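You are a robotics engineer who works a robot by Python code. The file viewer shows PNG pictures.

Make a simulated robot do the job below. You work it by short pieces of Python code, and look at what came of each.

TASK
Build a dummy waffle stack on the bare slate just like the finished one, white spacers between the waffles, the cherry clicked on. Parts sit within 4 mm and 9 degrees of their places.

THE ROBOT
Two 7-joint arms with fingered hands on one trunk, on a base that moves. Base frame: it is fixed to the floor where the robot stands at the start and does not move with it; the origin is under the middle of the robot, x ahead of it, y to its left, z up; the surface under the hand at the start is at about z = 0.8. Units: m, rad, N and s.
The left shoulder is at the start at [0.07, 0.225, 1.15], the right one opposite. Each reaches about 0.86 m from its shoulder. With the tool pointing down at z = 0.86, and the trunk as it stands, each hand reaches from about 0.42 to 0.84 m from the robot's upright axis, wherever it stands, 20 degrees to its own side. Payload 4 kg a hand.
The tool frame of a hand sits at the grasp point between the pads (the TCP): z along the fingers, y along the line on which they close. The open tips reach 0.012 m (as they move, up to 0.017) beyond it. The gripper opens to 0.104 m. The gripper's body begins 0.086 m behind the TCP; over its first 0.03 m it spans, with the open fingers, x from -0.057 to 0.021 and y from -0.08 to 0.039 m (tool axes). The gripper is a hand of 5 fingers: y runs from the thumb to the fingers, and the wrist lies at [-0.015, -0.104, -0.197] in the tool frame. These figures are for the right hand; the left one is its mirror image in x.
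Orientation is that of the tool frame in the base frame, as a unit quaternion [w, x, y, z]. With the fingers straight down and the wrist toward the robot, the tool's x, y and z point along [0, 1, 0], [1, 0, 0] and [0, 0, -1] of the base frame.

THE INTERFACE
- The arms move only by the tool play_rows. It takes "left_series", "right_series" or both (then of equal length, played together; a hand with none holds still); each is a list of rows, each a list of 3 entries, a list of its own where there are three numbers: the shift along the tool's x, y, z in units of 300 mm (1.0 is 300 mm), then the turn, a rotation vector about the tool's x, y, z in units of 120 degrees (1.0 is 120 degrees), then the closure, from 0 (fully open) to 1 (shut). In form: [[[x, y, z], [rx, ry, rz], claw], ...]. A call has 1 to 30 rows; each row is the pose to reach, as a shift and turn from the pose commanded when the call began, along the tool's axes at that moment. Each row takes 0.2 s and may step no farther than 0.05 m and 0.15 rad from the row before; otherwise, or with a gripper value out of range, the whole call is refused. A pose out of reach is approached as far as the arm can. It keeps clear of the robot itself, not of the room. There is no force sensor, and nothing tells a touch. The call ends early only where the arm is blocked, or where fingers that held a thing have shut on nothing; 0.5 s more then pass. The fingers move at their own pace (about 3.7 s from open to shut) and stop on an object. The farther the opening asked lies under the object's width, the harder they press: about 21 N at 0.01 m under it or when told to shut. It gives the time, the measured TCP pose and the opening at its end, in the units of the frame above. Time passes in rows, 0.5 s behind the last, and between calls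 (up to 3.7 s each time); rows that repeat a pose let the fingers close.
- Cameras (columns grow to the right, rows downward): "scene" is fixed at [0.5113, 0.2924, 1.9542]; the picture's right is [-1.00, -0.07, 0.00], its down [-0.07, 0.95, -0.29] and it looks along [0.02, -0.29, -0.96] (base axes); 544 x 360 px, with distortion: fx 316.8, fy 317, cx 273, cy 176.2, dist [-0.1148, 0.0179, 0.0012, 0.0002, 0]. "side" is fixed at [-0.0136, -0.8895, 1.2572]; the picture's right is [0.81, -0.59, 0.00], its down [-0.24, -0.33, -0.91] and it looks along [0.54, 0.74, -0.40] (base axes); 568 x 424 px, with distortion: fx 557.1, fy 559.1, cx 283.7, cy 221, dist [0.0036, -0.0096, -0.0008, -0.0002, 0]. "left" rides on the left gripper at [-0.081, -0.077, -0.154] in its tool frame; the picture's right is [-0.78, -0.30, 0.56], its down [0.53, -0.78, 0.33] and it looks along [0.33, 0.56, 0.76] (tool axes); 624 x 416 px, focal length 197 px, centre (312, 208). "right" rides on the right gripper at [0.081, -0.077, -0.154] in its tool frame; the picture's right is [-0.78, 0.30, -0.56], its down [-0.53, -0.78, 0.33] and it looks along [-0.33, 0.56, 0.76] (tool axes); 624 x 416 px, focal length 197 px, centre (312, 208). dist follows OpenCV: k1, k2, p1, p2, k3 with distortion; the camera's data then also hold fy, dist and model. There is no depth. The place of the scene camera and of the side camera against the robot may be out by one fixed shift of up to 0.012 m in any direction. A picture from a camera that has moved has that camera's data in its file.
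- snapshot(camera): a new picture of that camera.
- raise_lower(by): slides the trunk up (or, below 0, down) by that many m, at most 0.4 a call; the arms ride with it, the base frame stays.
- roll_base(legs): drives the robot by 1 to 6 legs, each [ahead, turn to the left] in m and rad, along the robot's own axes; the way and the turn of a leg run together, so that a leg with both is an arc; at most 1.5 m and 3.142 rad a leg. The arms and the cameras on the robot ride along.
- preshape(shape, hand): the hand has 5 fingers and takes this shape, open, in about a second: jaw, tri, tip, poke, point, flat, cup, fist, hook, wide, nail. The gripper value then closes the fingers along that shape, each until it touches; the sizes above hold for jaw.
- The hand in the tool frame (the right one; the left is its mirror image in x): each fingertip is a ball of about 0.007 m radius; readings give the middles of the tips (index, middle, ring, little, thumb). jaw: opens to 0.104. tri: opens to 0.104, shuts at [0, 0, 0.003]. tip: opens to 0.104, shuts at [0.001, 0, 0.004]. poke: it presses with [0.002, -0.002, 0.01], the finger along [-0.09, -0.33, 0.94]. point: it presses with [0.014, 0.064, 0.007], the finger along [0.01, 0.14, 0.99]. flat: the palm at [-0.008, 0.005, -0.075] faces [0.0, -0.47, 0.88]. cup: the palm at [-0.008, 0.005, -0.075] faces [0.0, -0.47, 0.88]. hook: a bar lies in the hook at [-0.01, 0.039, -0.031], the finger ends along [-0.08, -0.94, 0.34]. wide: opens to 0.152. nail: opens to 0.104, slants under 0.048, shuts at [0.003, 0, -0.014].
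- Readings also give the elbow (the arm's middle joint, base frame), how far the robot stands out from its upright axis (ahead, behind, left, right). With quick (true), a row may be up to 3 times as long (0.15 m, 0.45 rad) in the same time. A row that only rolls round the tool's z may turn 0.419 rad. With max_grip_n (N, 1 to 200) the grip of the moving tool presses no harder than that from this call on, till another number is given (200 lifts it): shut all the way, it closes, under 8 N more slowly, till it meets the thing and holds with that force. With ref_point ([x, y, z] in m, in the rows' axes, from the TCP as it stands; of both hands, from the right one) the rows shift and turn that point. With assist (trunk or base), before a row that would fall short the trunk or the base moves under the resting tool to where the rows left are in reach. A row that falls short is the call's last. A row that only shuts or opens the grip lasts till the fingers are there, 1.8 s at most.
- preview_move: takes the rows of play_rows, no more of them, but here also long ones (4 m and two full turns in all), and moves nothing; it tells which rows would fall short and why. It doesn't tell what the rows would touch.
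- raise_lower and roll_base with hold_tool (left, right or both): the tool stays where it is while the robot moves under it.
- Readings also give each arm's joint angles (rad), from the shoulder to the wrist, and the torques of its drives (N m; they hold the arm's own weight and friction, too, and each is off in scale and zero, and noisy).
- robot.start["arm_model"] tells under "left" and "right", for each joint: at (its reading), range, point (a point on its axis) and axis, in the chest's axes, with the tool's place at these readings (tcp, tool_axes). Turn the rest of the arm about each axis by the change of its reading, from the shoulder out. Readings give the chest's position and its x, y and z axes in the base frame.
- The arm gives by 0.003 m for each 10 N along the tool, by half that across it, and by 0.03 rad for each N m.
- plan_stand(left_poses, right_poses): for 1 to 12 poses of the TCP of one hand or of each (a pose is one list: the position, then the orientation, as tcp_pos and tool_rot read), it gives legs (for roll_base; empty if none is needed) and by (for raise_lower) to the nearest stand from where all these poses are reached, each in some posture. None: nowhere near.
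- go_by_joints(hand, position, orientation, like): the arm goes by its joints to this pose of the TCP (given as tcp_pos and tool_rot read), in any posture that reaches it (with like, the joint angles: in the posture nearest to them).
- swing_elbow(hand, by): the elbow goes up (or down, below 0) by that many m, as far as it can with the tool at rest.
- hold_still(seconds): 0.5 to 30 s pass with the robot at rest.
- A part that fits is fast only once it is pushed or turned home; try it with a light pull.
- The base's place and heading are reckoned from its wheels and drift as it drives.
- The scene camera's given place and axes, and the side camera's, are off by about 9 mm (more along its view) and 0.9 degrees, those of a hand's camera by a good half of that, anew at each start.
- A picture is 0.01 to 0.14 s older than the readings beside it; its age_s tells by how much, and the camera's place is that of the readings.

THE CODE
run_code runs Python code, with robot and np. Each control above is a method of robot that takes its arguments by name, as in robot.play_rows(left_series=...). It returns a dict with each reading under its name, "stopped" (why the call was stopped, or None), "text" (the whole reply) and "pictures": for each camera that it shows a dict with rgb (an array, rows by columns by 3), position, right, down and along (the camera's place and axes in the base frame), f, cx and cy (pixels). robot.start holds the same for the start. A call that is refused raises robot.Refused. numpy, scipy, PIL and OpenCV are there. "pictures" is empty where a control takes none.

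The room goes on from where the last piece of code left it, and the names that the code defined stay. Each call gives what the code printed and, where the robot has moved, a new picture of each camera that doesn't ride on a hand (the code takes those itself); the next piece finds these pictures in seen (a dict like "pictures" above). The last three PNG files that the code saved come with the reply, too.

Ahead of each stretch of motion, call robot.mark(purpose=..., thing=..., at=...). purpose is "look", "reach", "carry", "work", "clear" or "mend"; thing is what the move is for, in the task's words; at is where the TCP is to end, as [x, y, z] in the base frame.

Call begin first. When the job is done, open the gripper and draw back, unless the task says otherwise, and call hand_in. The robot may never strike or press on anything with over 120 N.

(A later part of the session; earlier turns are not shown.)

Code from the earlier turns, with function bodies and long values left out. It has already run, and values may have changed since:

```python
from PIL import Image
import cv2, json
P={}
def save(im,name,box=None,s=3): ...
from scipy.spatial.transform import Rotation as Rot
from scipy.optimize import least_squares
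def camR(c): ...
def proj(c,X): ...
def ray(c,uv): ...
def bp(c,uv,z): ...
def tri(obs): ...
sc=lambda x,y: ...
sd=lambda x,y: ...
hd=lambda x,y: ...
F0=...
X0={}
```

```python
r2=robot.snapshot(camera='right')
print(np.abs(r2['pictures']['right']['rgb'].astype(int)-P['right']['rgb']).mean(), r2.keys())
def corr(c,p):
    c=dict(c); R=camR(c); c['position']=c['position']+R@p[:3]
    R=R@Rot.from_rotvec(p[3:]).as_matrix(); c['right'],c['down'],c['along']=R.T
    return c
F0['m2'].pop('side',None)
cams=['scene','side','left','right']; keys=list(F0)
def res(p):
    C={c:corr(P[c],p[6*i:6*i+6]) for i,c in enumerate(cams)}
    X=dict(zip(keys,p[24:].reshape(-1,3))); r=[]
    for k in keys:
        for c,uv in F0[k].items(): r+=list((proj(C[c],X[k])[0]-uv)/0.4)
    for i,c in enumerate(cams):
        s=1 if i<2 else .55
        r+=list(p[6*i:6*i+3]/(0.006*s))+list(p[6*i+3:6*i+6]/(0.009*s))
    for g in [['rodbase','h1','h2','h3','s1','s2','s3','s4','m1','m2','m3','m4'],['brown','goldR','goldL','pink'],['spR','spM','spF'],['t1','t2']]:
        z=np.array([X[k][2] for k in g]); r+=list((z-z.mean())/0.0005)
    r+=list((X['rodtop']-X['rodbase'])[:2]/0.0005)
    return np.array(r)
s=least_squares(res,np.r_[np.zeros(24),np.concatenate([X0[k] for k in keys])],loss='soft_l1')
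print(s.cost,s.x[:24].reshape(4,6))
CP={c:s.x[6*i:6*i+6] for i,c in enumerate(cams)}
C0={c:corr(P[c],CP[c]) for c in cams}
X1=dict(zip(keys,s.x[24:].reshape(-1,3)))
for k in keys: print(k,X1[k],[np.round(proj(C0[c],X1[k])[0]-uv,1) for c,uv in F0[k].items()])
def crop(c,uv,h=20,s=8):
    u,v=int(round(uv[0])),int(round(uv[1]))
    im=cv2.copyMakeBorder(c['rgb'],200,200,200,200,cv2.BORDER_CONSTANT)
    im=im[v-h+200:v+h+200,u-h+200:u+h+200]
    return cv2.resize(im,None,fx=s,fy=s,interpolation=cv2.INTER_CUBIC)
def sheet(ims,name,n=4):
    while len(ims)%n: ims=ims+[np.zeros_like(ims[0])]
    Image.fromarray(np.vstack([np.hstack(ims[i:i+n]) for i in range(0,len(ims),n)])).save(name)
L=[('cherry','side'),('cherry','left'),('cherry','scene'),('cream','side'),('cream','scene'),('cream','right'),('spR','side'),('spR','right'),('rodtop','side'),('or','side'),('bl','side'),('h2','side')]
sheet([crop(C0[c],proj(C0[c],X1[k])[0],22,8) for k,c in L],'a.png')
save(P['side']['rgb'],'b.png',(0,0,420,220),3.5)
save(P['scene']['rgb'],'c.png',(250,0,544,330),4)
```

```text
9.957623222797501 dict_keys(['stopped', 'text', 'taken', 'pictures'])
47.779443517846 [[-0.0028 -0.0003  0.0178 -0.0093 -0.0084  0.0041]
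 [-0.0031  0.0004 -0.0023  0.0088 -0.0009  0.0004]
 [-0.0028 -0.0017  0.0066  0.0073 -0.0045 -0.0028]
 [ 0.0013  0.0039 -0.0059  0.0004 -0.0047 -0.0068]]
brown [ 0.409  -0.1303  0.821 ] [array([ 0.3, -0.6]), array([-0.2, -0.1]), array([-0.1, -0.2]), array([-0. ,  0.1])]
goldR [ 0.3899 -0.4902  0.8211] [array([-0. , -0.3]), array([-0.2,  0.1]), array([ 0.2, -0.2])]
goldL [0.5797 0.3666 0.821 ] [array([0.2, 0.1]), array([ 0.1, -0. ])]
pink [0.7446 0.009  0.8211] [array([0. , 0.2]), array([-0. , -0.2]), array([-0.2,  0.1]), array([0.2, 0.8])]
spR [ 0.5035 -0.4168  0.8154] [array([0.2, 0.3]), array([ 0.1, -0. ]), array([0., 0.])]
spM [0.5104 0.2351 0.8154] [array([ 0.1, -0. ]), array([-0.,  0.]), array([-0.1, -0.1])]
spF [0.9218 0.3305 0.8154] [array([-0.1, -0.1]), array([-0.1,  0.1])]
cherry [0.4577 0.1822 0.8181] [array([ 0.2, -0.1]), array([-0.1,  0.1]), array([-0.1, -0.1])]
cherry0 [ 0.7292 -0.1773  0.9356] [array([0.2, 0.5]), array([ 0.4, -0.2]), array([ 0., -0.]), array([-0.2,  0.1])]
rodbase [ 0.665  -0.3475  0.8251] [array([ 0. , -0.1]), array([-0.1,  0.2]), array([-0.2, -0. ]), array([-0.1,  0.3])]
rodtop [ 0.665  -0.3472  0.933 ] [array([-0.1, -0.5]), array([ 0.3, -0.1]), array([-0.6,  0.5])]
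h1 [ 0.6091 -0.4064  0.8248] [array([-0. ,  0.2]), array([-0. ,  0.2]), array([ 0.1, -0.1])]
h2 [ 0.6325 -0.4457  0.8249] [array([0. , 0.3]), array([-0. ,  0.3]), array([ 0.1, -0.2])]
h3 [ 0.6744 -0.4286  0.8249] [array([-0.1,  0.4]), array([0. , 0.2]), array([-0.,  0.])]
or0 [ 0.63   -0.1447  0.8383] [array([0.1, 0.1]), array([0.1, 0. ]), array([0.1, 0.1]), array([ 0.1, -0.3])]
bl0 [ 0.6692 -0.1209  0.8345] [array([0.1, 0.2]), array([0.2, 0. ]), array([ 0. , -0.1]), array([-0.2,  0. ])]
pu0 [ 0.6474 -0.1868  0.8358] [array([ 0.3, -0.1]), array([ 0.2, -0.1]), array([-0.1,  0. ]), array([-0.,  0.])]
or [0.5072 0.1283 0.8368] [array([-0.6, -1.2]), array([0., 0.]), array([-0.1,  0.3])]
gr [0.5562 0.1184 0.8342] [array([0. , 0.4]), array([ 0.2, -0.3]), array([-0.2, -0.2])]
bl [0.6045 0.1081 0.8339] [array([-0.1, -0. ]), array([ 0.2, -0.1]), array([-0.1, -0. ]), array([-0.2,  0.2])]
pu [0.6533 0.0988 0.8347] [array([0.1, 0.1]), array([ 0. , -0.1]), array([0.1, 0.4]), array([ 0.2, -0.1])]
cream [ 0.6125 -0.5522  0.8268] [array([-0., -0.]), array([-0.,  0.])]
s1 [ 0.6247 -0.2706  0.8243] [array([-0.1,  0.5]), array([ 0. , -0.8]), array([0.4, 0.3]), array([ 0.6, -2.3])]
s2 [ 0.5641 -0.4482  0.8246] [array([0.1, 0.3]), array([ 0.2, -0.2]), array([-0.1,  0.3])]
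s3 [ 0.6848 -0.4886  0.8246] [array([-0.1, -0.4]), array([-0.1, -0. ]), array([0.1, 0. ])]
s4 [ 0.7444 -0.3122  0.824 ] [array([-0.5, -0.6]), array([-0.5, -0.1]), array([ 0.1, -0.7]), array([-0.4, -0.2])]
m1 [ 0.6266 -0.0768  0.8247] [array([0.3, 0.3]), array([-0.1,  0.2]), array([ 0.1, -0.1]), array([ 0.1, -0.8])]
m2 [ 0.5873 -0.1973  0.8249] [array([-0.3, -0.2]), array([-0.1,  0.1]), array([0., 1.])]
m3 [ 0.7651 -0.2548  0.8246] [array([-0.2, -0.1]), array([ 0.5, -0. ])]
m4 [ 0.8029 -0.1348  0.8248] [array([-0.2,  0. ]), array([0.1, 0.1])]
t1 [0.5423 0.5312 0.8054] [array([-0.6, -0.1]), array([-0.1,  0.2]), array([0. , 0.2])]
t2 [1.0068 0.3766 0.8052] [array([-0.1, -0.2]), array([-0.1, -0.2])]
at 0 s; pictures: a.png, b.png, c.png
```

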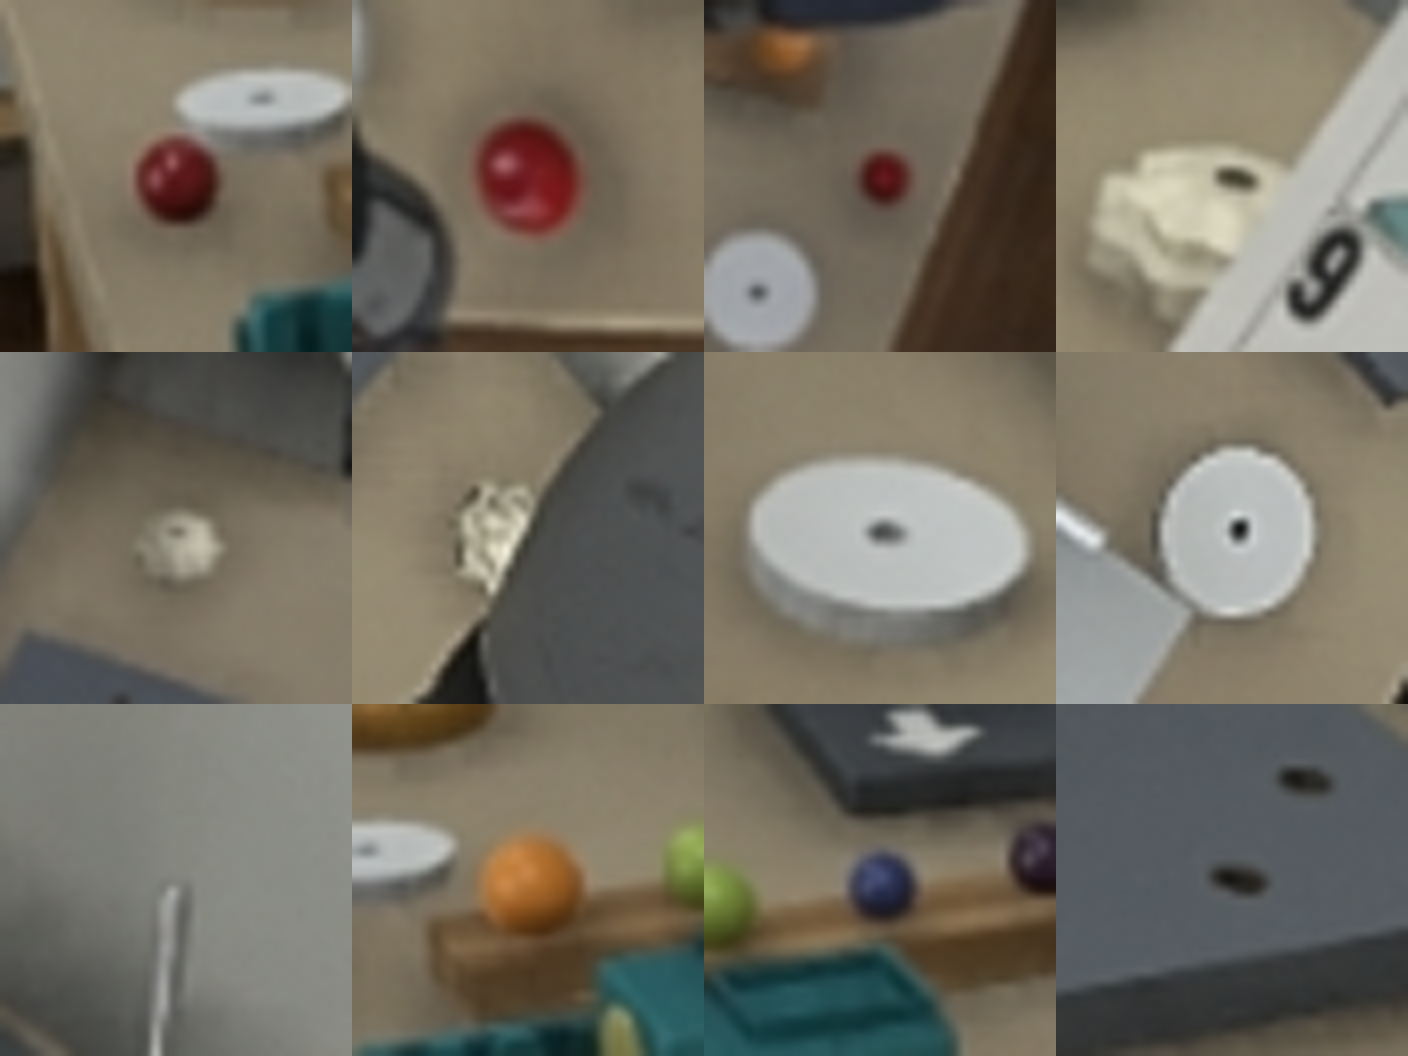

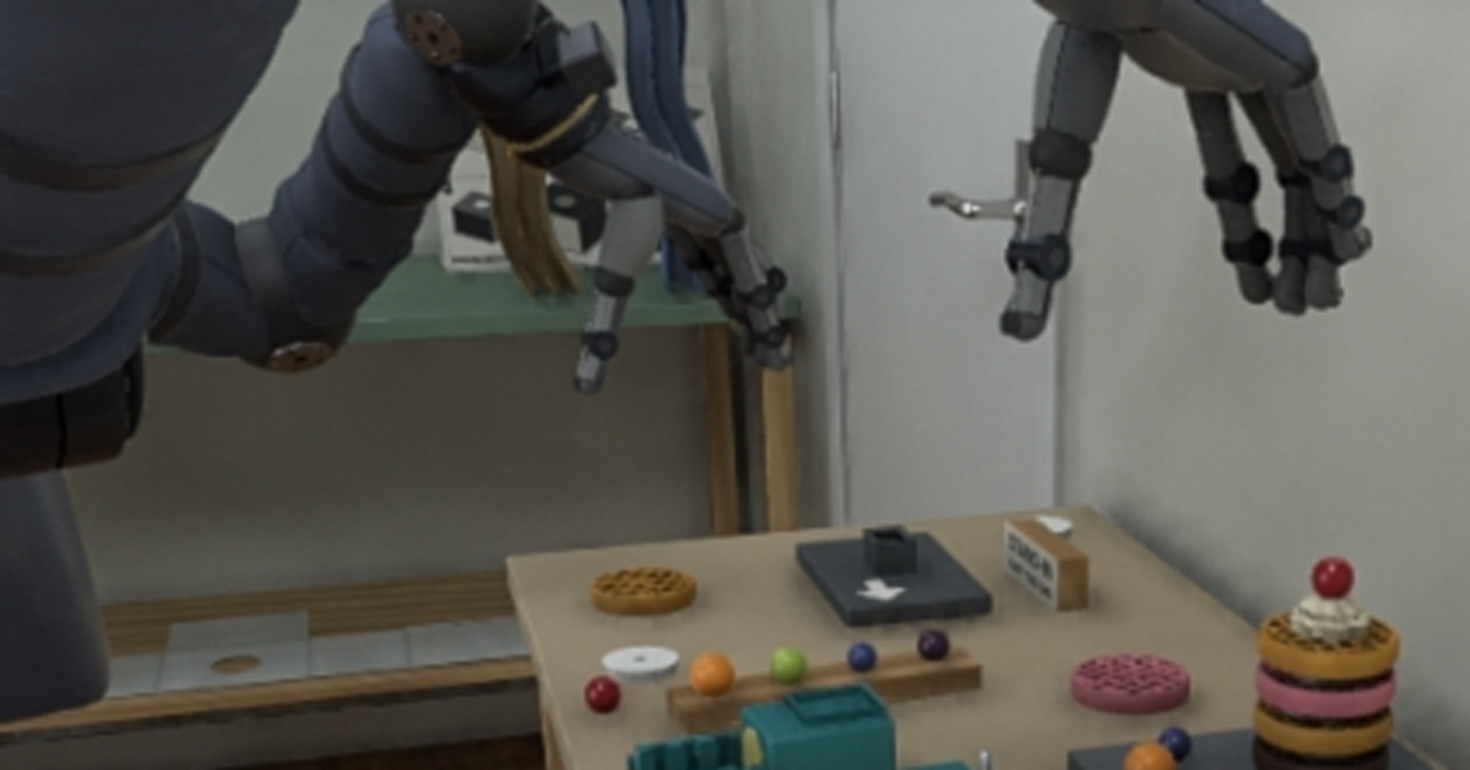

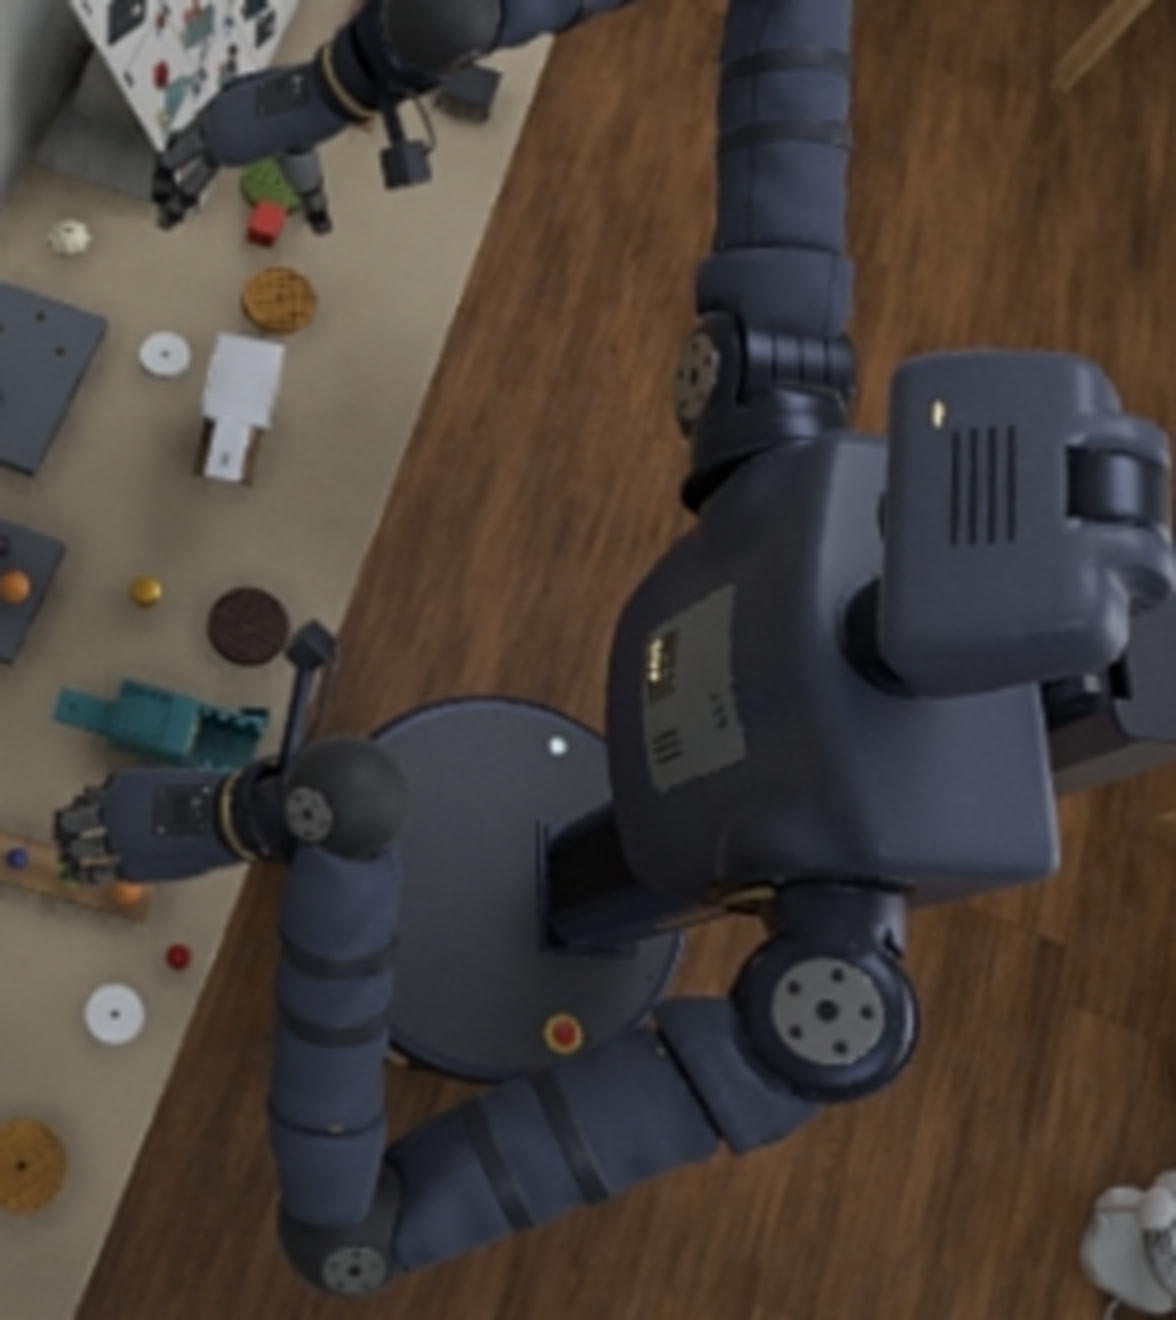

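```python
def snap(cam,n=4):
    ps=[robot.snapshot(camera=cam)['pictures'][cam] for i in range(n)]
    c=dict(ps[-1]); c['rgb']=np.clip(np.mean([p['rgb'].astype(float) for p in ps],0)+.5,0,255).astype(np.uint8)
    c['_all']=ps
    return c
Q={c:snap(c,6) for c in cams}
for c in cams:
    print(c,[round(p['rgb'].mean(),1) for p in Q[c]['_all']],[round(np.abs(p['rgb'].astype(int)-Q[c]['rgb']).mean(),2) for p in Q[c]['_all']],Q[c]['position']-P[c]['position'],
      cv2.phaseCorrelate(P[c]['rgb'].mean(2),Q[c]['rgb'].mean(2))[0])
    Q[c].pop('_all')
C0={c:corr(Q[c],CP[c]) for c in cams}
OB={'g1':dict(scene=sc(739,333),side=sd(753,475),right=hd(630,658)),
'g2':dict(scene=sc(805,344),side=sd(619,510),right=hd(584,732)),
'g3':dict(scene=sc(760,481),side=sd(487,367),right=hd(418,592)),
'g4':dict(scene=sc(724,473),right=hd(453,558)),
'g5':dict(scene=sc(722,412),side=sd(645,381),right=hd(542,591)),
'gpin':dict(scene=sc(745,457),side=sd(530,332),right=hd(455,584)),
'card1':dict(scene=sc(680,157),side=sd(1208,940),right=hd(770,720)),
'red':dict(scene=sc(788,218),side=sd(1036,950),right=hd(745,790)),
'green':dict(scene=sc(795,182),right=hd(782,821)),
'knob':dict(scene=sc(666,590),right=hd(379,476),left=hd(1331,407)),
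'sign1':dict(scene=sc(231,1012),side=sd(577,97)),
'sign2':dict(scene=sc(281,897),side=sd(633,138),right=hd(291,38),left=hd(721,379)),
'teal1':dict(scene=sc(645,680),side=sd(436,295),right=hd(252,385)),
'teal2':dict(side=sd(216,398),right=hd(65,540),left=hd(1310,722)),
'cream':dict(scene=sc(588,231),side=sd(1335,715)),
}
XO={}
for k,v in OB.items():
    X,e=tri([(C0[c],uv) for c,uv in v.items()]);XO[k]=X;print(k,X,e)
# card's left edge
d1=np.cross(ray(C0['scene'],sc(680,157))[0],ray(C0['scene'],sc(590,0))[0]);d2=np.cross(ray(C0['side'],sd(1208,940))[0],ray(C0['side'],sd(1530,460))[0])
d=np.cross(d1,d2);print('card edge',d/np.linalg.norm(d))
# top-down map
def ortho(c,z,x0=.25,x1=1.05,y0=-.8,y1=.55,ppm=1100):
    ys=y1-np.arange(int((y1-y0)*ppm))/ppm; xs=x1-np.arange(int((x1-x0)*ppm))/ppm
    YY,XX=np.meshgrid(ys,xs); uv=proj(c,np.stack([XX.ravel(),YY.ravel(),np.full(XX.size,z)],1)).astype(np.float32)
    return cv2.remap(c['rgb'],uv[:,0].reshape(XX.shape),uv[:,1].reshape(XX.shape),cv2.INTER_CUBIC)
im=ortho(C0['scene'],0.815)
for x in np.arange(.3,1.05,.1): cv2.line(im,(0,int((1.05-x)*1100)),(im.shape[1],int((1.05-x)*1100)),(255,255,0),1);cv2.putText(im,'%.1f'%x,(0,int((1.05-x)*1100)),0,.5,(255,255,0))
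for y in np.arange(-.8,.55,.1): cv2.line(im,(int((.55-y)*1100),0),(int((.55-y)*1100),im.shape[0]),(255,255,0),1);cv2.putText(im,'%.1f'%y,(int((.55-y)*1100),15),0,.5,(255,255,0))
for k,X in XO.items(): cv2.circle(im,(int((.55-X[1])*1100),int((1.05-X[0])*1100)),3,(255,0,0),-1)
Image.fromarray(im).save('a.png')
save(Q['right']['rgb'],'b.png',(150,90,330,260),7)
save(Q['left']['rgb'],'c.png',(400,0,550,160),8)
```

```text
scene [np.float64(90.6), np.float64(90.6), np.float64(90.6), np.float64(90.6), np.float64(90.6), np.float64(90.6)] [np.float64(0.51), np.float64(0.51), np.float64(0.51), np.float64(0.51), np.float64(0.51), np.float64(0.51)] [0. 0. 0.] (0.007532663565143594, -0.006849834886338613)
side [np.float64(99.1), np.float64(99.1), np.float64(99.1), np.float64(99.1), np.float64(99.1), np.float64(99.1)] [np.float64(0.51), np.float64(0.51), np.float64(0.51), np.float64(0.51), np.float64(0.51), np.float64(0.51)] [0. 0. 0.] (0.00441527724478874, -0.002734875699530903)
left [np.float64(88.9), np.float64(92.0), np.float64(92.8), np.float64(86.8), np.float64(89.8), np.float64(96.1)] [np.float64(2.3), np.float64(0.9), np.float64(1.67), np.float64(4.33), np.float64(1.35), np.float64(4.99)] [0. 0. 0.] (0.502697645242904, 0.002541382738002085)
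right [np.float64(104.5), np.float64(101.4), np.float64(105.1), np.float64(109.0), np.float64(108.5), np.float64(104.1)] [np.float64(1.09), np.float64(4.15), np.float64(0.63), np.float64(3.5), np.float64(3.0), np.float64(1.41)] [0. 0. 0.] (0.5003914880539924, -0.001044330452629083)
g1 [ 0.4542 -0.3844  0.9098] [array([ 0.2, -0.1]), array([-0.1,  0.2]), array([ 0.1, -0.5])]
g2 [ 0.3937 -0.3764  0.9103] [array([-0.2,  0. ]), array([ 0.1, -0.1]), array([-0.3,  0.5])]
g3 [ 0.431  -0.233   0.9085] [array([-0.3, -0.2]), array([-0.4,  0.1]), array([-0.4,  0.2])]
g4 [ 0.4617 -0.2379  0.9075] [array([0.2, 0.1]), array([ 0.6, -0.3])]
g5 [ 0.4677 -0.2985  0.9147] [array([-0. , -0.6]), array([-0.7,  0.8]), array([-0.5, -0.8])]
gpin [ 0.4443 -0.2479  0.9259] [array([ 0.4, -0.4]), array([-0.2,  0.8]), array([-0.3, -1.5])]
card1 [ 0.4928 -0.6093  0.8257] [array([6.2, 9.2]), array([19.6, -7.2]), array([ 7.9, -2.2])]
red [ 0.4063 -0.5775  0.8324] [array([-0.4,  0.4]), array([-1.1,  0.1]), array([0.8, 0.7])]
green [ 0.3958 -0.6451  0.8104] [array([-0., -0.]), array([-0.1, -0. ])]
knob [ 0.5078 -0.1507  0.8369] [array([-0.1, -0.2]), array([-0.2,  0. ]), array([-0.3,  0.4])]
sign1 [0.8548 0.2616 0.8473] [array([-0.3, -0.3]), array([-0.5,  0.1])]
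sign2 [0.8272 0.1585 0.8459] [array([-0.8, -0.8]), array([-0.5, -0. ]), array([-0.8,  1.2]), array([-0.6, -0. ])]
teal1 [ 0.519  -0.0556  0.8619] [array([ 0.6, -0.6]), array([-0.4,  1.9]), array([-0.6, -3.1])]
teal2 [ 0.3874 -0.0484  0.8334] [array([-0.1,  1.9]), array([-4.3, -2.7]), array([ 4.3, -1.2])]
cream [ 0.6125 -0.5522  0.8268] [array([-0., -0.]), array([-0.,  0.])]
card edge [ 0.4617 -0.1547  0.8734]
at 0 s; pictures: a.png, b.png, c.png
```

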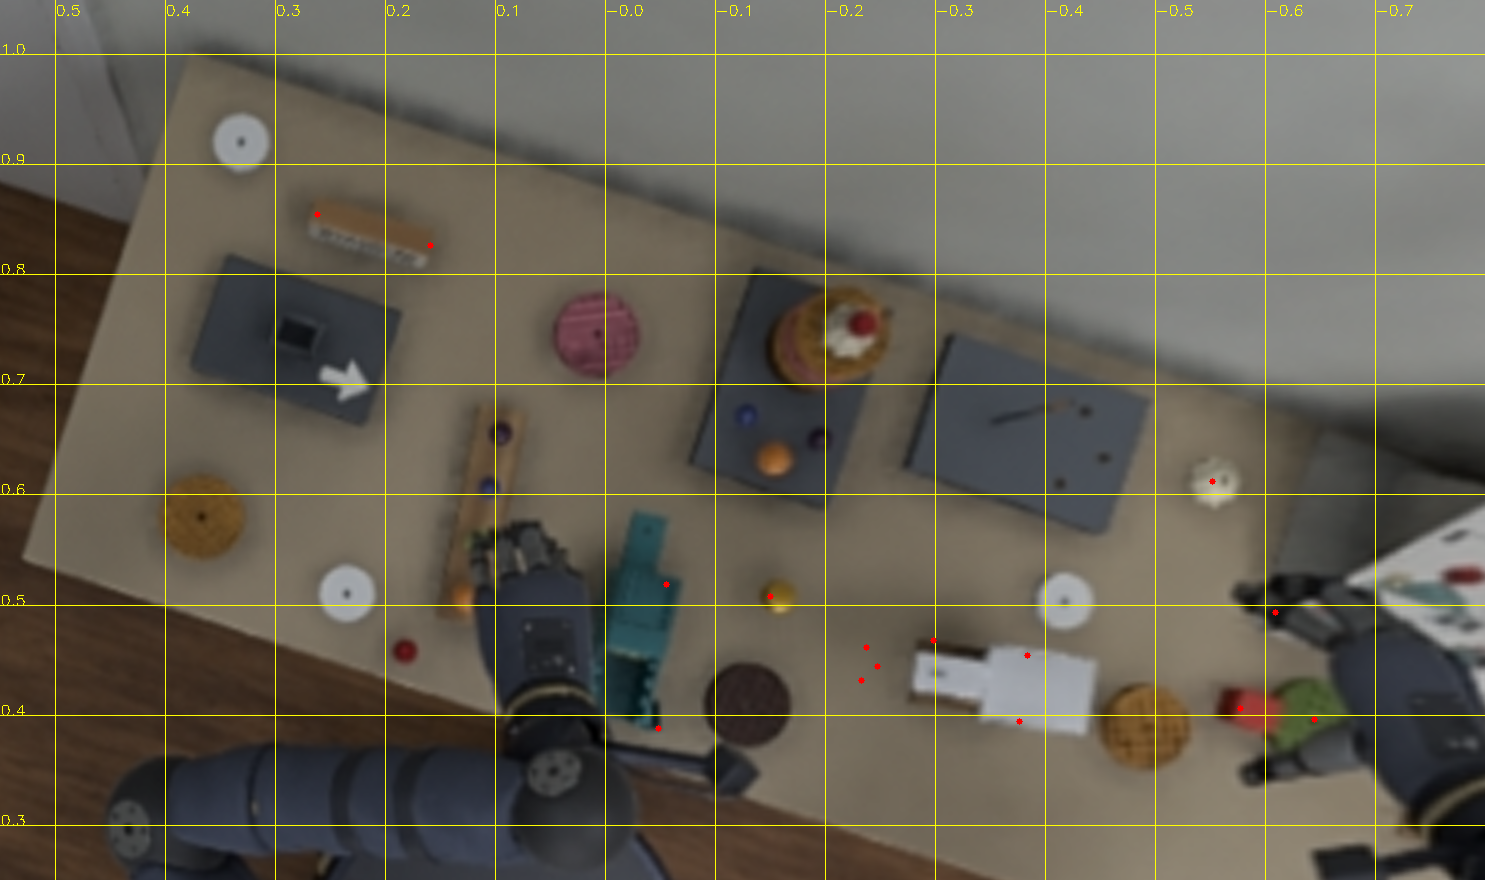

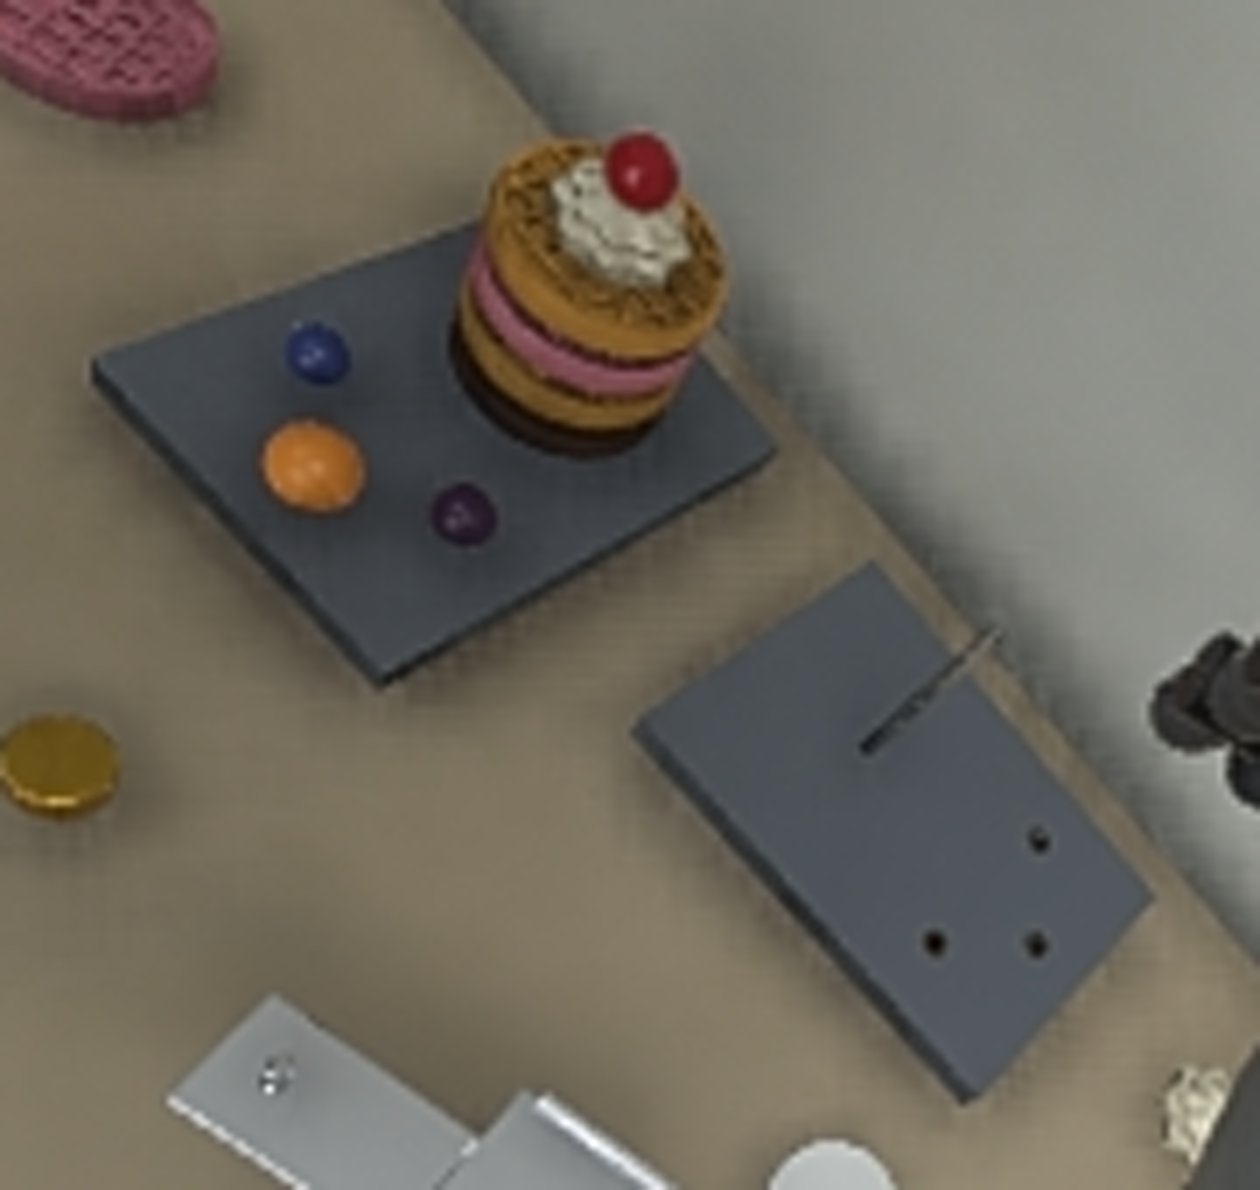

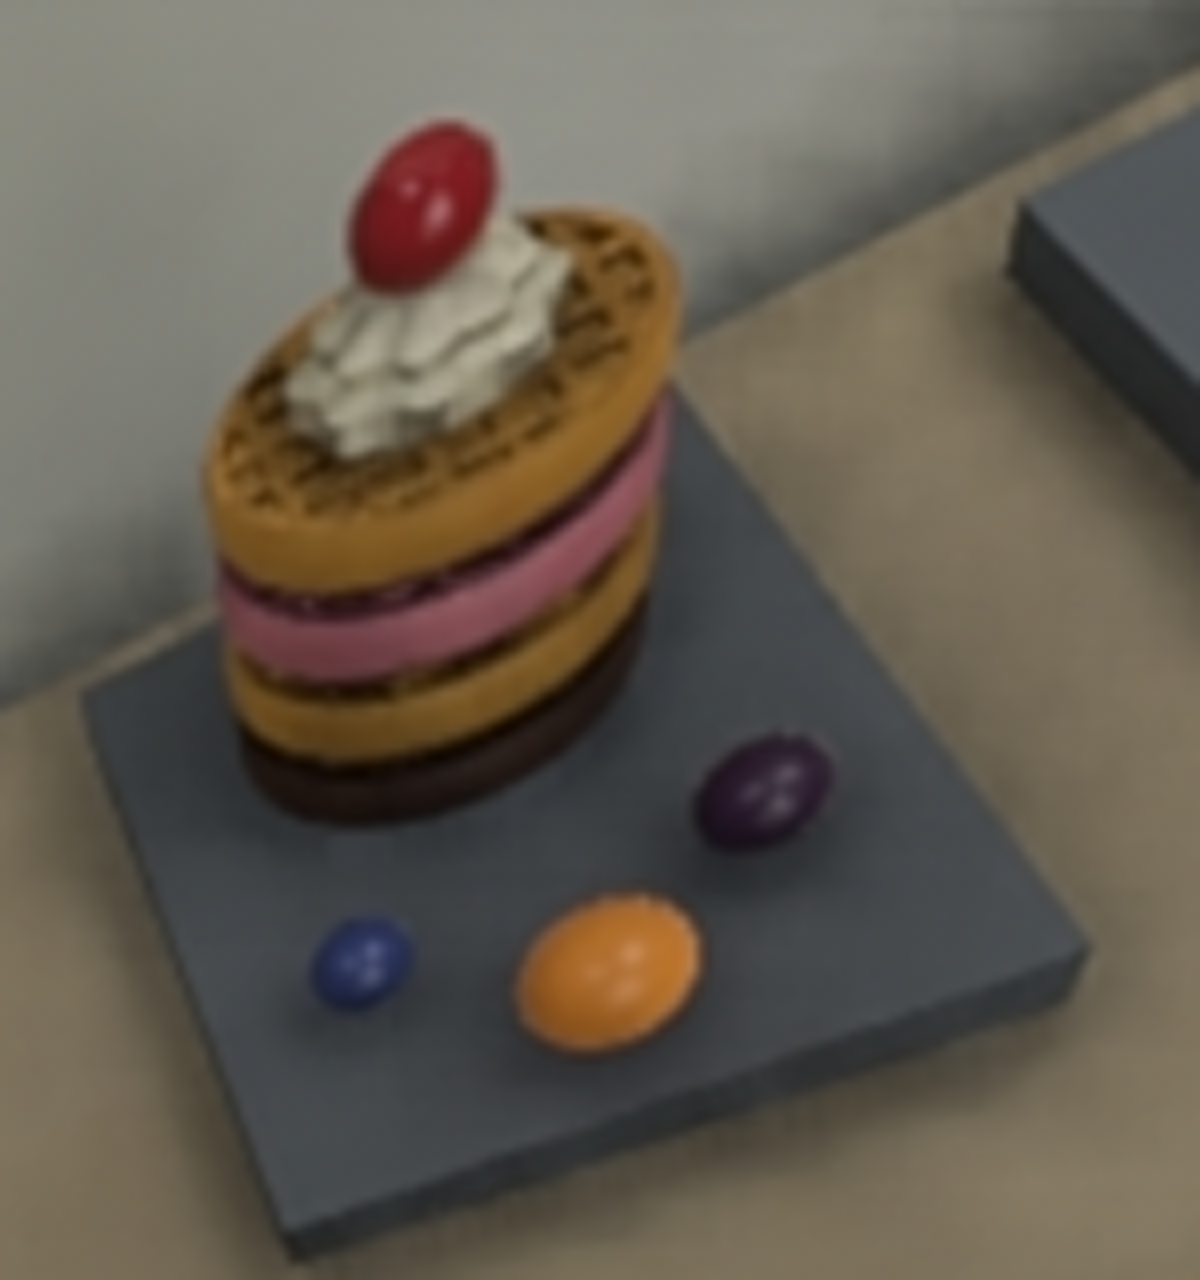

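```python
print(tri([(C0['side'],sd(1208,940)),(C0['right'],hd(770,720))]))
AM=robot.start['arm_model']
def fk(h,q):
    m=AM[h];R=np.eye(3);t=np.zeros(3);pts=[]
    for i in range(7):
        p=np.array(m['point'][i]);a=np.array(m['axis'][i]);a=a/np.linalg.norm(a)
        pts.append(R@p+t)
        Ri=Rot.from_rotvec(a*(q[i]-m['at'][i])).as_matrix()
        t=R@(p-Ri@p)+t;R=R@Ri
    return R@np.array(m['tcp'])+t,R@np.array(m['tool_axes']).T,np.array(pts)
RD=np.array([[0,1,0],[1,0,0],[0,0,-1.]])
def Ryaw(deg,roll=0,pitch=0):
    return Rot.from_euler('z',deg,degrees=True).as_matrix()@RD@Rot.from_euler('YX',[roll,pitch],degrees=True).as_matrix()
def quat(R):
    q=Rot.from_matrix(R).as_quat();return [float(q[3]),*map(float,q[:3])]
def q2R(q): return Rot.from_quat([q[1],q[2],q[3],q[0]]).as_matrix()
def ik(h,p,R,stand=(0,0,0),zc=1.15,q0=None):
    Rb=Rot.from_euler('z',stand[2]).as_matrix();p=Rb.T@(np.array(p)-[stand[0],stand[1],zc]);R=Rb.T@R
    rg=np.array(AM[h]['range']);q0=np.clip(AM[h]['at'] if q0 is None else q0,rg[:,0]+.02,rg[:,1]-.02)
    def f(q):
        a,b,_=fk(h,q);return np.r_[(a-p)*100,Rot.from_matrix(b@R.T).as_rotvec()*30,0.02*(q-q0),0.05*((q-rg.mean(1))/(np.diff(rg)[:,0]/2))**4]
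    s=least_squares(f,q0,bounds=(rg[:,0],rg[:,1]),max_nfev=60)
    return s.x,np.linalg.norm(s.fun[:6])*10,Rb@fk(h,s.x)[2][3]+[stand[0],stand[1],zc]
T=[('right','brown',[.409,-.13,.82],[0,20,40,60]),('right','spR',[.5035,-.417,.82],[45,60,75,90]),('right','goldR',[.39,-.49,.82],[-20,0,20]),
('right','rod',[.665,-.347,.95],[-20,0,30,60]),('right','pink',[.745,.009,.82],[0,20,40]),('right','cream',[.6125,-.552,.82],[-40,-20,0]),
('right','cherry',[.458,.182,.82],[0,30,60]),('right','spM',[.51,.235,.82],[0,30,60]),('right','or',[.507,.128,.835],[40,70]),('right','pu',[.653,.099,.835],[20,40,70]),('right','h3',[.674,-.429,.835],[-20,0,40,70]),
('right','goldL',[.58,.367,.82],[50]),
('left','spF',[.922,.33,.82],[-20,0,15]),('left','goldL',[.58,.367,.82],[-40,-20,0]),('left','spM',[.51,.235,.82],[-40,-20,0]),('left','rod',[.665,-.347,.95],[-40,-55,-70]),('left','rodlow',[.665,-.347,.87],[-55])]
for st in [(0,0,0),(0.13,-0.02,-0.32)]:
  print(st)
  for h,n,p,ys in T:
    for y in ys:
        q,e,el=ik(h,p,Ryaw(y),st)
        print(h,n,y,'err %.1f'%e,np.round(q,2),np.round(el,2))
```

```text
-1.33] [ 0.18 -0.5   1.01]
right spR 90 err 0.0 [ 0.74  1.   -0.62  1.18  1.76 -1.6  -1.58] [ 0.21 -0.5   1.02]
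right goldR -20 err 0.0 [ 0.11  1.86 -0.82  2.11  0.49 -0.54  1.57] [ 0.07 -0.55  1.23]
right goldR 0 err 0.0 [-0.58  0.91  0.61  2.01  1.04 -1.08  0.02] [-0.02 -0.49  0.98]
right goldR 20 err 0.0 [-0.54  0.95  0.61  1.88  1.34 -1.12 -0.47] [-0.01 -0.5   0.99]
right rod -20 err 0.0 [-1.02  2.43  0.64  1.47  1.42 -0.76  1.2 ] [ 0.3  -0.43  1.27]
right rod 0 err 0.0 [-0.98  2.4   0.56  1.43  1.73 -0.53  0.63] [ 0.29 -0.44  1.28]
right rod 30 err 0.0 [-1.11  2.33  0.72  1.23  2.39 -0.63 -0.53] [ 0.29 -0.45  1.24]
right rod 60 err 15.0 [-1.15  2.44  0.64  1.    2.86 -0.96 -1.31] [ 0.31 -0.43  1.24]
right pink 0 err 215.4 [-1.15  2.57  0.81  1.73  0.98 -0.55  1.57] [ 0.34 -0.39  1.25]
right pink 20 err 204.8 [-1.15  2.57  0.79  1.7   1.05 -0.37  1.23] [ 0.34 -0.39  1.25]
right pink 40 err 202.2 [-1.15  2.57  0.77  1.66  1.44 -0.22  0.58] [ 0.34 -0.39  1.25]
right cream -40 err 0.0 [ 0.73  0.97 -0.63  1.24  0.64 -1.14  0.84] [ 0.21 -0.49  1.02]
right cream -20 err 0.0 [ 0.7   1.02 -0.6   1.2   0.9  -0.97  0.38] [ 0.2  -0.5   1.02]
right cream 0 err 0.0 [ 0.68  0.96 -0.43  1.07  1.14 -0.99 -0.23] [ 0.21 -0.49  1.01]
right cherry 0 err 256.8 [-1.15  2.57  0.98  2.26  0.86 -0.83  1.96] [ 0.34 -0.39  1.26]
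right cherry 30 err 229.1 [-1.15  2.57  0.94  2.23  0.75 -0.58  1.6 ] [ 0.34 -0.39  1.26]
right cherry 60 err 214.5 [-1.15  2.57  0.91  2.17  0.89 -0.33  1.05] [ 0.34 -0.39  1.26]
right spM 0 err 304.9 [-1.15  2.57  1.    2.18  0.88 -0.76  1.91] [ 0.34 -0.39  1.26]
right spM 30 err 279.7 [-1.15  2.57  0.97  2.15  0.8  -0.53  1.54] [ 0.34 -0.39  1.26]
right spM 60 err 267.8 [-1.15  2.57  0.95  2.1   0.98 -0.29  0.95] [ 0.34 -0.39  1.26]
right or 40 err 179.6 [-1.15  2.57  0.91  2.11  0.84 -0.47  1.33] [ 0.34 -0.39  1.25]
right or 70 err 173.9 [-1.15  2.57  0.89  2.04  1.38 -0.24  0.39] [ 0.34 -0.39  1.25]
right pu 20 err 213.3 [-1.15  2.57  0.89  1.89  0.93 -0.5   1.42] [ 0.34 -0.39  1.25]
right pu 40 err 205.4 [-1.15  2.57  0.87  1.86  1.09 -0.33  1.  ] [ 0.34 -0.39  1.25]
right pu 70 err 209.3 [-1.15  2.57  0.86  1.79  2.07 -0.23 -0.37] [ 0.34 -0.39  1.25]
right h3 -20 err 0.0 [ 0.98  0.86 -0.93  1.23  0.77 -1.07  0.69] [ 0.27 -0.46  1.03]
right h3 0 err 0.0 [ 0.84  0.78 -0.58  1.15  0.9  -1.07  0.08] [ 0.26 -0.45  1.  ]
right h3 40 err 0.0 [ 1.03  0.68 -0.56  0.69  1.35 -1.24 -1.  ] [ 0.3  -0.42  1.03]
right h3 70 err 22.5 [ 1.31  0.5  -0.41  0.13  1.17 -1.49 -1.73] [ 0.36 -0.38  1.09]
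right goldL 50 err 396.7 [-1.15  2.57  1.02  2.06  0.9  -0.32  1.17] [ 0.34 -0.39  1.26]
left spF -20 err 124.7 [ 1.31  0.21 -0.38  0.13  0.81 -0.69 -0.68] [0.39 0.29 1.08]
left spF 0 err 111.9 [ 1.34  0.21 -1.28  0.13  1.34 -0.57 -0.1 ] [0.39 0.27 1.08]
left spF 15 err 108.8 [ 1.32  0.16 -0.82  0.13  0.64 -0.62  0.31] [0.39 0.26 1.08]
left goldL -40 err 0.0 [ 0.55  0.83 -0.33  1.43  1.26 -1.24 -0.61] [0.2  0.46 0.97]
left goldL -20 err 0.0 [ 0.47  0.86 -0.33  1.59  1.01 -1.15 -0.13] [0.19 0.47 0.96]
left goldL 0 err 0.0 [ 0.52  0.94 -0.52  1.69  0.78 -1.12  0.44] [0.18 0.49 0.98]
left spM -40 err 0.0 [ 0.56  0.98 -0.71  1.91  1.11 -1.03 -0.03] [0.19 0.49 0.99]
left spM -20 err 0.0 [ 0.39  0.83 -0.5   2.01  0.74 -1.23  0.34] [0.17 0.46 0.95]
left spM 0 err 0.0 [ 0.6   0.93 -0.84  2.07  0.55 -1.3   0.93] [0.2  0.48 0.99]
left rod -40 err 88.5 [ 1.53 -0.4  -1.57  0.65  1.25 -0.8   0.47] [0.37 0.08 1.14]
left rod -55 err 88.9 [ 1.53 -0.4  -1.57  0.59  1.49 -0.76  0.06] [0.37 0.08 1.14]
left rod -70 err 96.0 [ 1.53 -0.4  -1.57  0.53  1.74 -0.77 -0.35] [0.37 0.08 1.14]
left rodlow -55 err 93.7 [ 1.38 -0.4  -1.57  0.57  1.37 -0.67  0.06] [0.36 0.08 1.09]
(0.13, -0.02, -0.32)
right brown 0 err 102.6 [-1.15  2.57  0.73  2.51  0.55 -0.9   1.98] [ 0.32 -0.5   1.25]
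right brown 20 err 78.5 [-1.15  2.57  0.67  2.51  0.38 -0.74  1.8 ] [ 0.32 -0.5   1.25]
right brown 40 err 74.0 [-1.15  2.57  0.44  2.5   2.86  0.55 -1.16] [ 0.32 -0.5   1.25]
right brown 60 err 60.2 [-1.15  2.57  0.5   2.41  2.86  0.28 -1.38] [ 0.32 -0.5   1.25]
right spR 45 err 0.0 [-1.15  2.14  0.56  1.84  2.37 -0.38 -1.03] [ 0.21 -0.57  1.21]
right spR 60 err 0.0 [-1.15  2.22  0.52  1.72  2.7  -0.55 -1.51] [ 0.23 -0.56  1.22]
right spR 75 err 1.6 [-1.15  2.34  0.47  1.62  2.86 -0.73 -1.82] [ 0.26 -0.55  1.23]
right spR 90 err 10.3 [-1.15  2.41  0.46  1.56  2.86 -0.88 -2.01] [ 0.28 -0.53  1.24]
right goldR -20 err 0.0 [-0.13  1.69 -0.48  2.3   0.5  -0.72  1.31] [ 0.04 -0.57  1.18]
right goldR 0 err 0.0 [-0.05  1.75 -0.57  2.21  0.79 -0.4   0.78] [ 0.04 -0.57  1.2 ]
right goldR 20 err 0.0 [-0.1   1.74 -0.49  2.08  1.68 -0.34 -0.36] [ 0.04 -0.57  1.19]
right rod -20 err 0.6 [-1.15  2.57  0.99  1.75  1.19 -0.95  1.38] [ 0.33 -0.5   1.26]
right rod 0 err 0.0 [-1.08  2.54  0.86  1.72  1.38 -0.65  0.95] [ 0.31 -0.5   1.27]
right rod 30 err 0.0 [-1.12  2.51  0.87  1.56  2.1  -0.54 -0.22] [ 0.31 -0.51  1.26]
right rod 60 err 10.8 [-1.15  2.57  0.84  1.36  2.68 -0.81 -1.16] [ 0.33 -0.5   1.25]
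right pink 0 err 289.9 [-1.15  2.57  0.96  2.07  0.84 -0.57  1.62] [ 0.33 -0.5   1.26]
right pink 20 err 278.3 [-1.15  2.57  0.94  2.04  0.86 -0.41  1.32] [ 0.33 -0.5   1.26]
right pink 40 err 273.6 [-1.15  2.57  0.93  2.01  1.09 -0.26  0.83] [ 0.33 -0.5   1.26]
right cream -40 err 0.0 [-1.15  2.52  0.38  1.56  1.01 -0.53  1.79] [ 0.31 -0.51  1.24]
right cream -20 err 0.0 [-1.15  2.44  0.38  1.53  1.05 -0.28  1.38] [ 0.29 -0.53  1.24]
right cream 0 err 0.4 [-1.15  2.45  0.31  1.42  2.86 -0.12 -0.69] [ 0.29 -0.53  1.24]
right cherry 0 err 343.7 [-1.15  2.57  1.07  2.51  0.8  -0.76  1.92] [ 0.33 -0.5   1.26]
right cherry 30 err 317.9 [-1.15  2.57  1.03  2.5   0.67 -0.55  1.58] [ 0.33 -0.5   1.26]
right cherry 60 err 312.0 [-1.15  2.57  0.82  2.43  2.86  0.2  -1.17] [ 0.32 -0.5   1.25]
right spM 0 err 393.6 [-1.15  2.57  1.1   2.47  0.8  -0.71  1.91] [ 0.33 -0.5   1.26]
right spM 30 err 370.0 [-1.15  2.57  1.07  2.44  0.71 -0.5   1.54] [ 0.33 -0.5   1.26]
right spM 60 err 365.2 [-1.15  2.57  0.88  2.38  2.86  0.15 -1.14] [ 0.33 -0.5   1.25]
right or 40 err 267.7 [-1.15  2.57  1.02  2.41  0.74 -0.46  1.34] [ 0.33 -0.5   1.26]
right or 70 err 261.5 [-1.15  2.57  1.01  2.35  1.16 -0.25  0.53] [ 0.33 -0.5   1.26]
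right pu 20 err 296.8 [-1.15  2.57  1.02  2.22  0.81 -0.5   1.46] [ 0.33 -0.5   1.26]
right pu 40 err 288.2 [-1.15  2.57  1.01  2.19  0.91 -0.35  1.09] [ 0.33 -0.5   1.26]
right pu 70 err 289.4 [-1.15  2.57  1.    2.14  1.68 -0.21 -0.05] [ 0.33 -0.5   1.26]
right h3 -20 err 29.9 [-1.15  2.57  0.58  1.66  1.   -0.52  1.56] [ 0.32 -0.5   1.25]
right h3 0 err 21.9 [-1.15  2.57  0.53  1.58  1.25 -0.25  1.02] [ 0.32 -0.5   1.25]
right h3 40 err 44.6 [-1.15  2.57  0.52  1.43  2.86 -0.41 -1.14] [ 0.32 -0.5   1.25]
right h3 70 err 79.6 [-1.15  2.57  0.57  1.36  2.86 -0.73 -1.58] [ 0.32 -0.5   1.25]
right goldL 50 err 489.8 [-1.15  2.57  1.12  2.37  0.79 -0.31  1.22] [ 0.33 -0.5   1.26]
left spF -20 err 0.0 [ 0.89  0.83 -0.39  0.71  1.11 -1.02 -0.51] [0.52 0.34 1.02]
left spF 0 err 0.0 [ 0.82  0.88 -0.49  0.91  0.88 -0.97  0.1 ] [0.51 0.35 1.01]
left spF 15 err 0.0 [ 0.85  0.9  -0.62  0.97  0.72 -1.02  0.53] [0.51 0.36 1.02]
left goldL -40 err 0.0 [-0.51  0.61  0.92  1.96  1.28 -1.48 -0.74] [0.22 0.4  0.92]
left goldL -20 err 0.0 [-0.63  0.59  0.9   2.09  1.11 -1.29 -0.33] [0.19 0.4  0.93]
left goldL 0 err 0.0 [-0.77  0.64  0.84  2.21  0.85 -1.17  0.2 ] [0.17 0.42 0.96]
left spM -40 err 0.0 [ 0.73  1.96 -1.57  2.43  0.44 -0.27  0.87] [0.3  0.49 1.23]
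left spM -20 err 5.7 [ 0.05  1.98 -1.08  2.51 -0.25 -0.59  1.95] [0.37 0.46 1.26]
left spM 0 err 27.1 [-0.32  1.96 -0.74  2.51 -0.11 -0.86  2.22] [0.41 0.45 1.25]
left rod -40 err 0.0 [ 1.38 -0.05 -1.3   1.21  0.81 -1.32  0.85] [0.56 0.04 1.09]
left rod -55 err 0.0 [ 1.31 -0.03 -1.18  1.2   0.87 -1.26  0.5 ] [0.56 0.04 1.07]
left rod -70 err 0.0 [ 1.32 -0.02 -1.16  1.14  1.06 -1.19  0.15] [0.56 0.05 1.08]
left rodlow -55 err 0.0 [ 1.19 -0.03 -1.23  1.16  0.78 -1.13  0.49] [0.55 0.05 1.03]
at 0 s; pictures: none, as the robot has not moved
```

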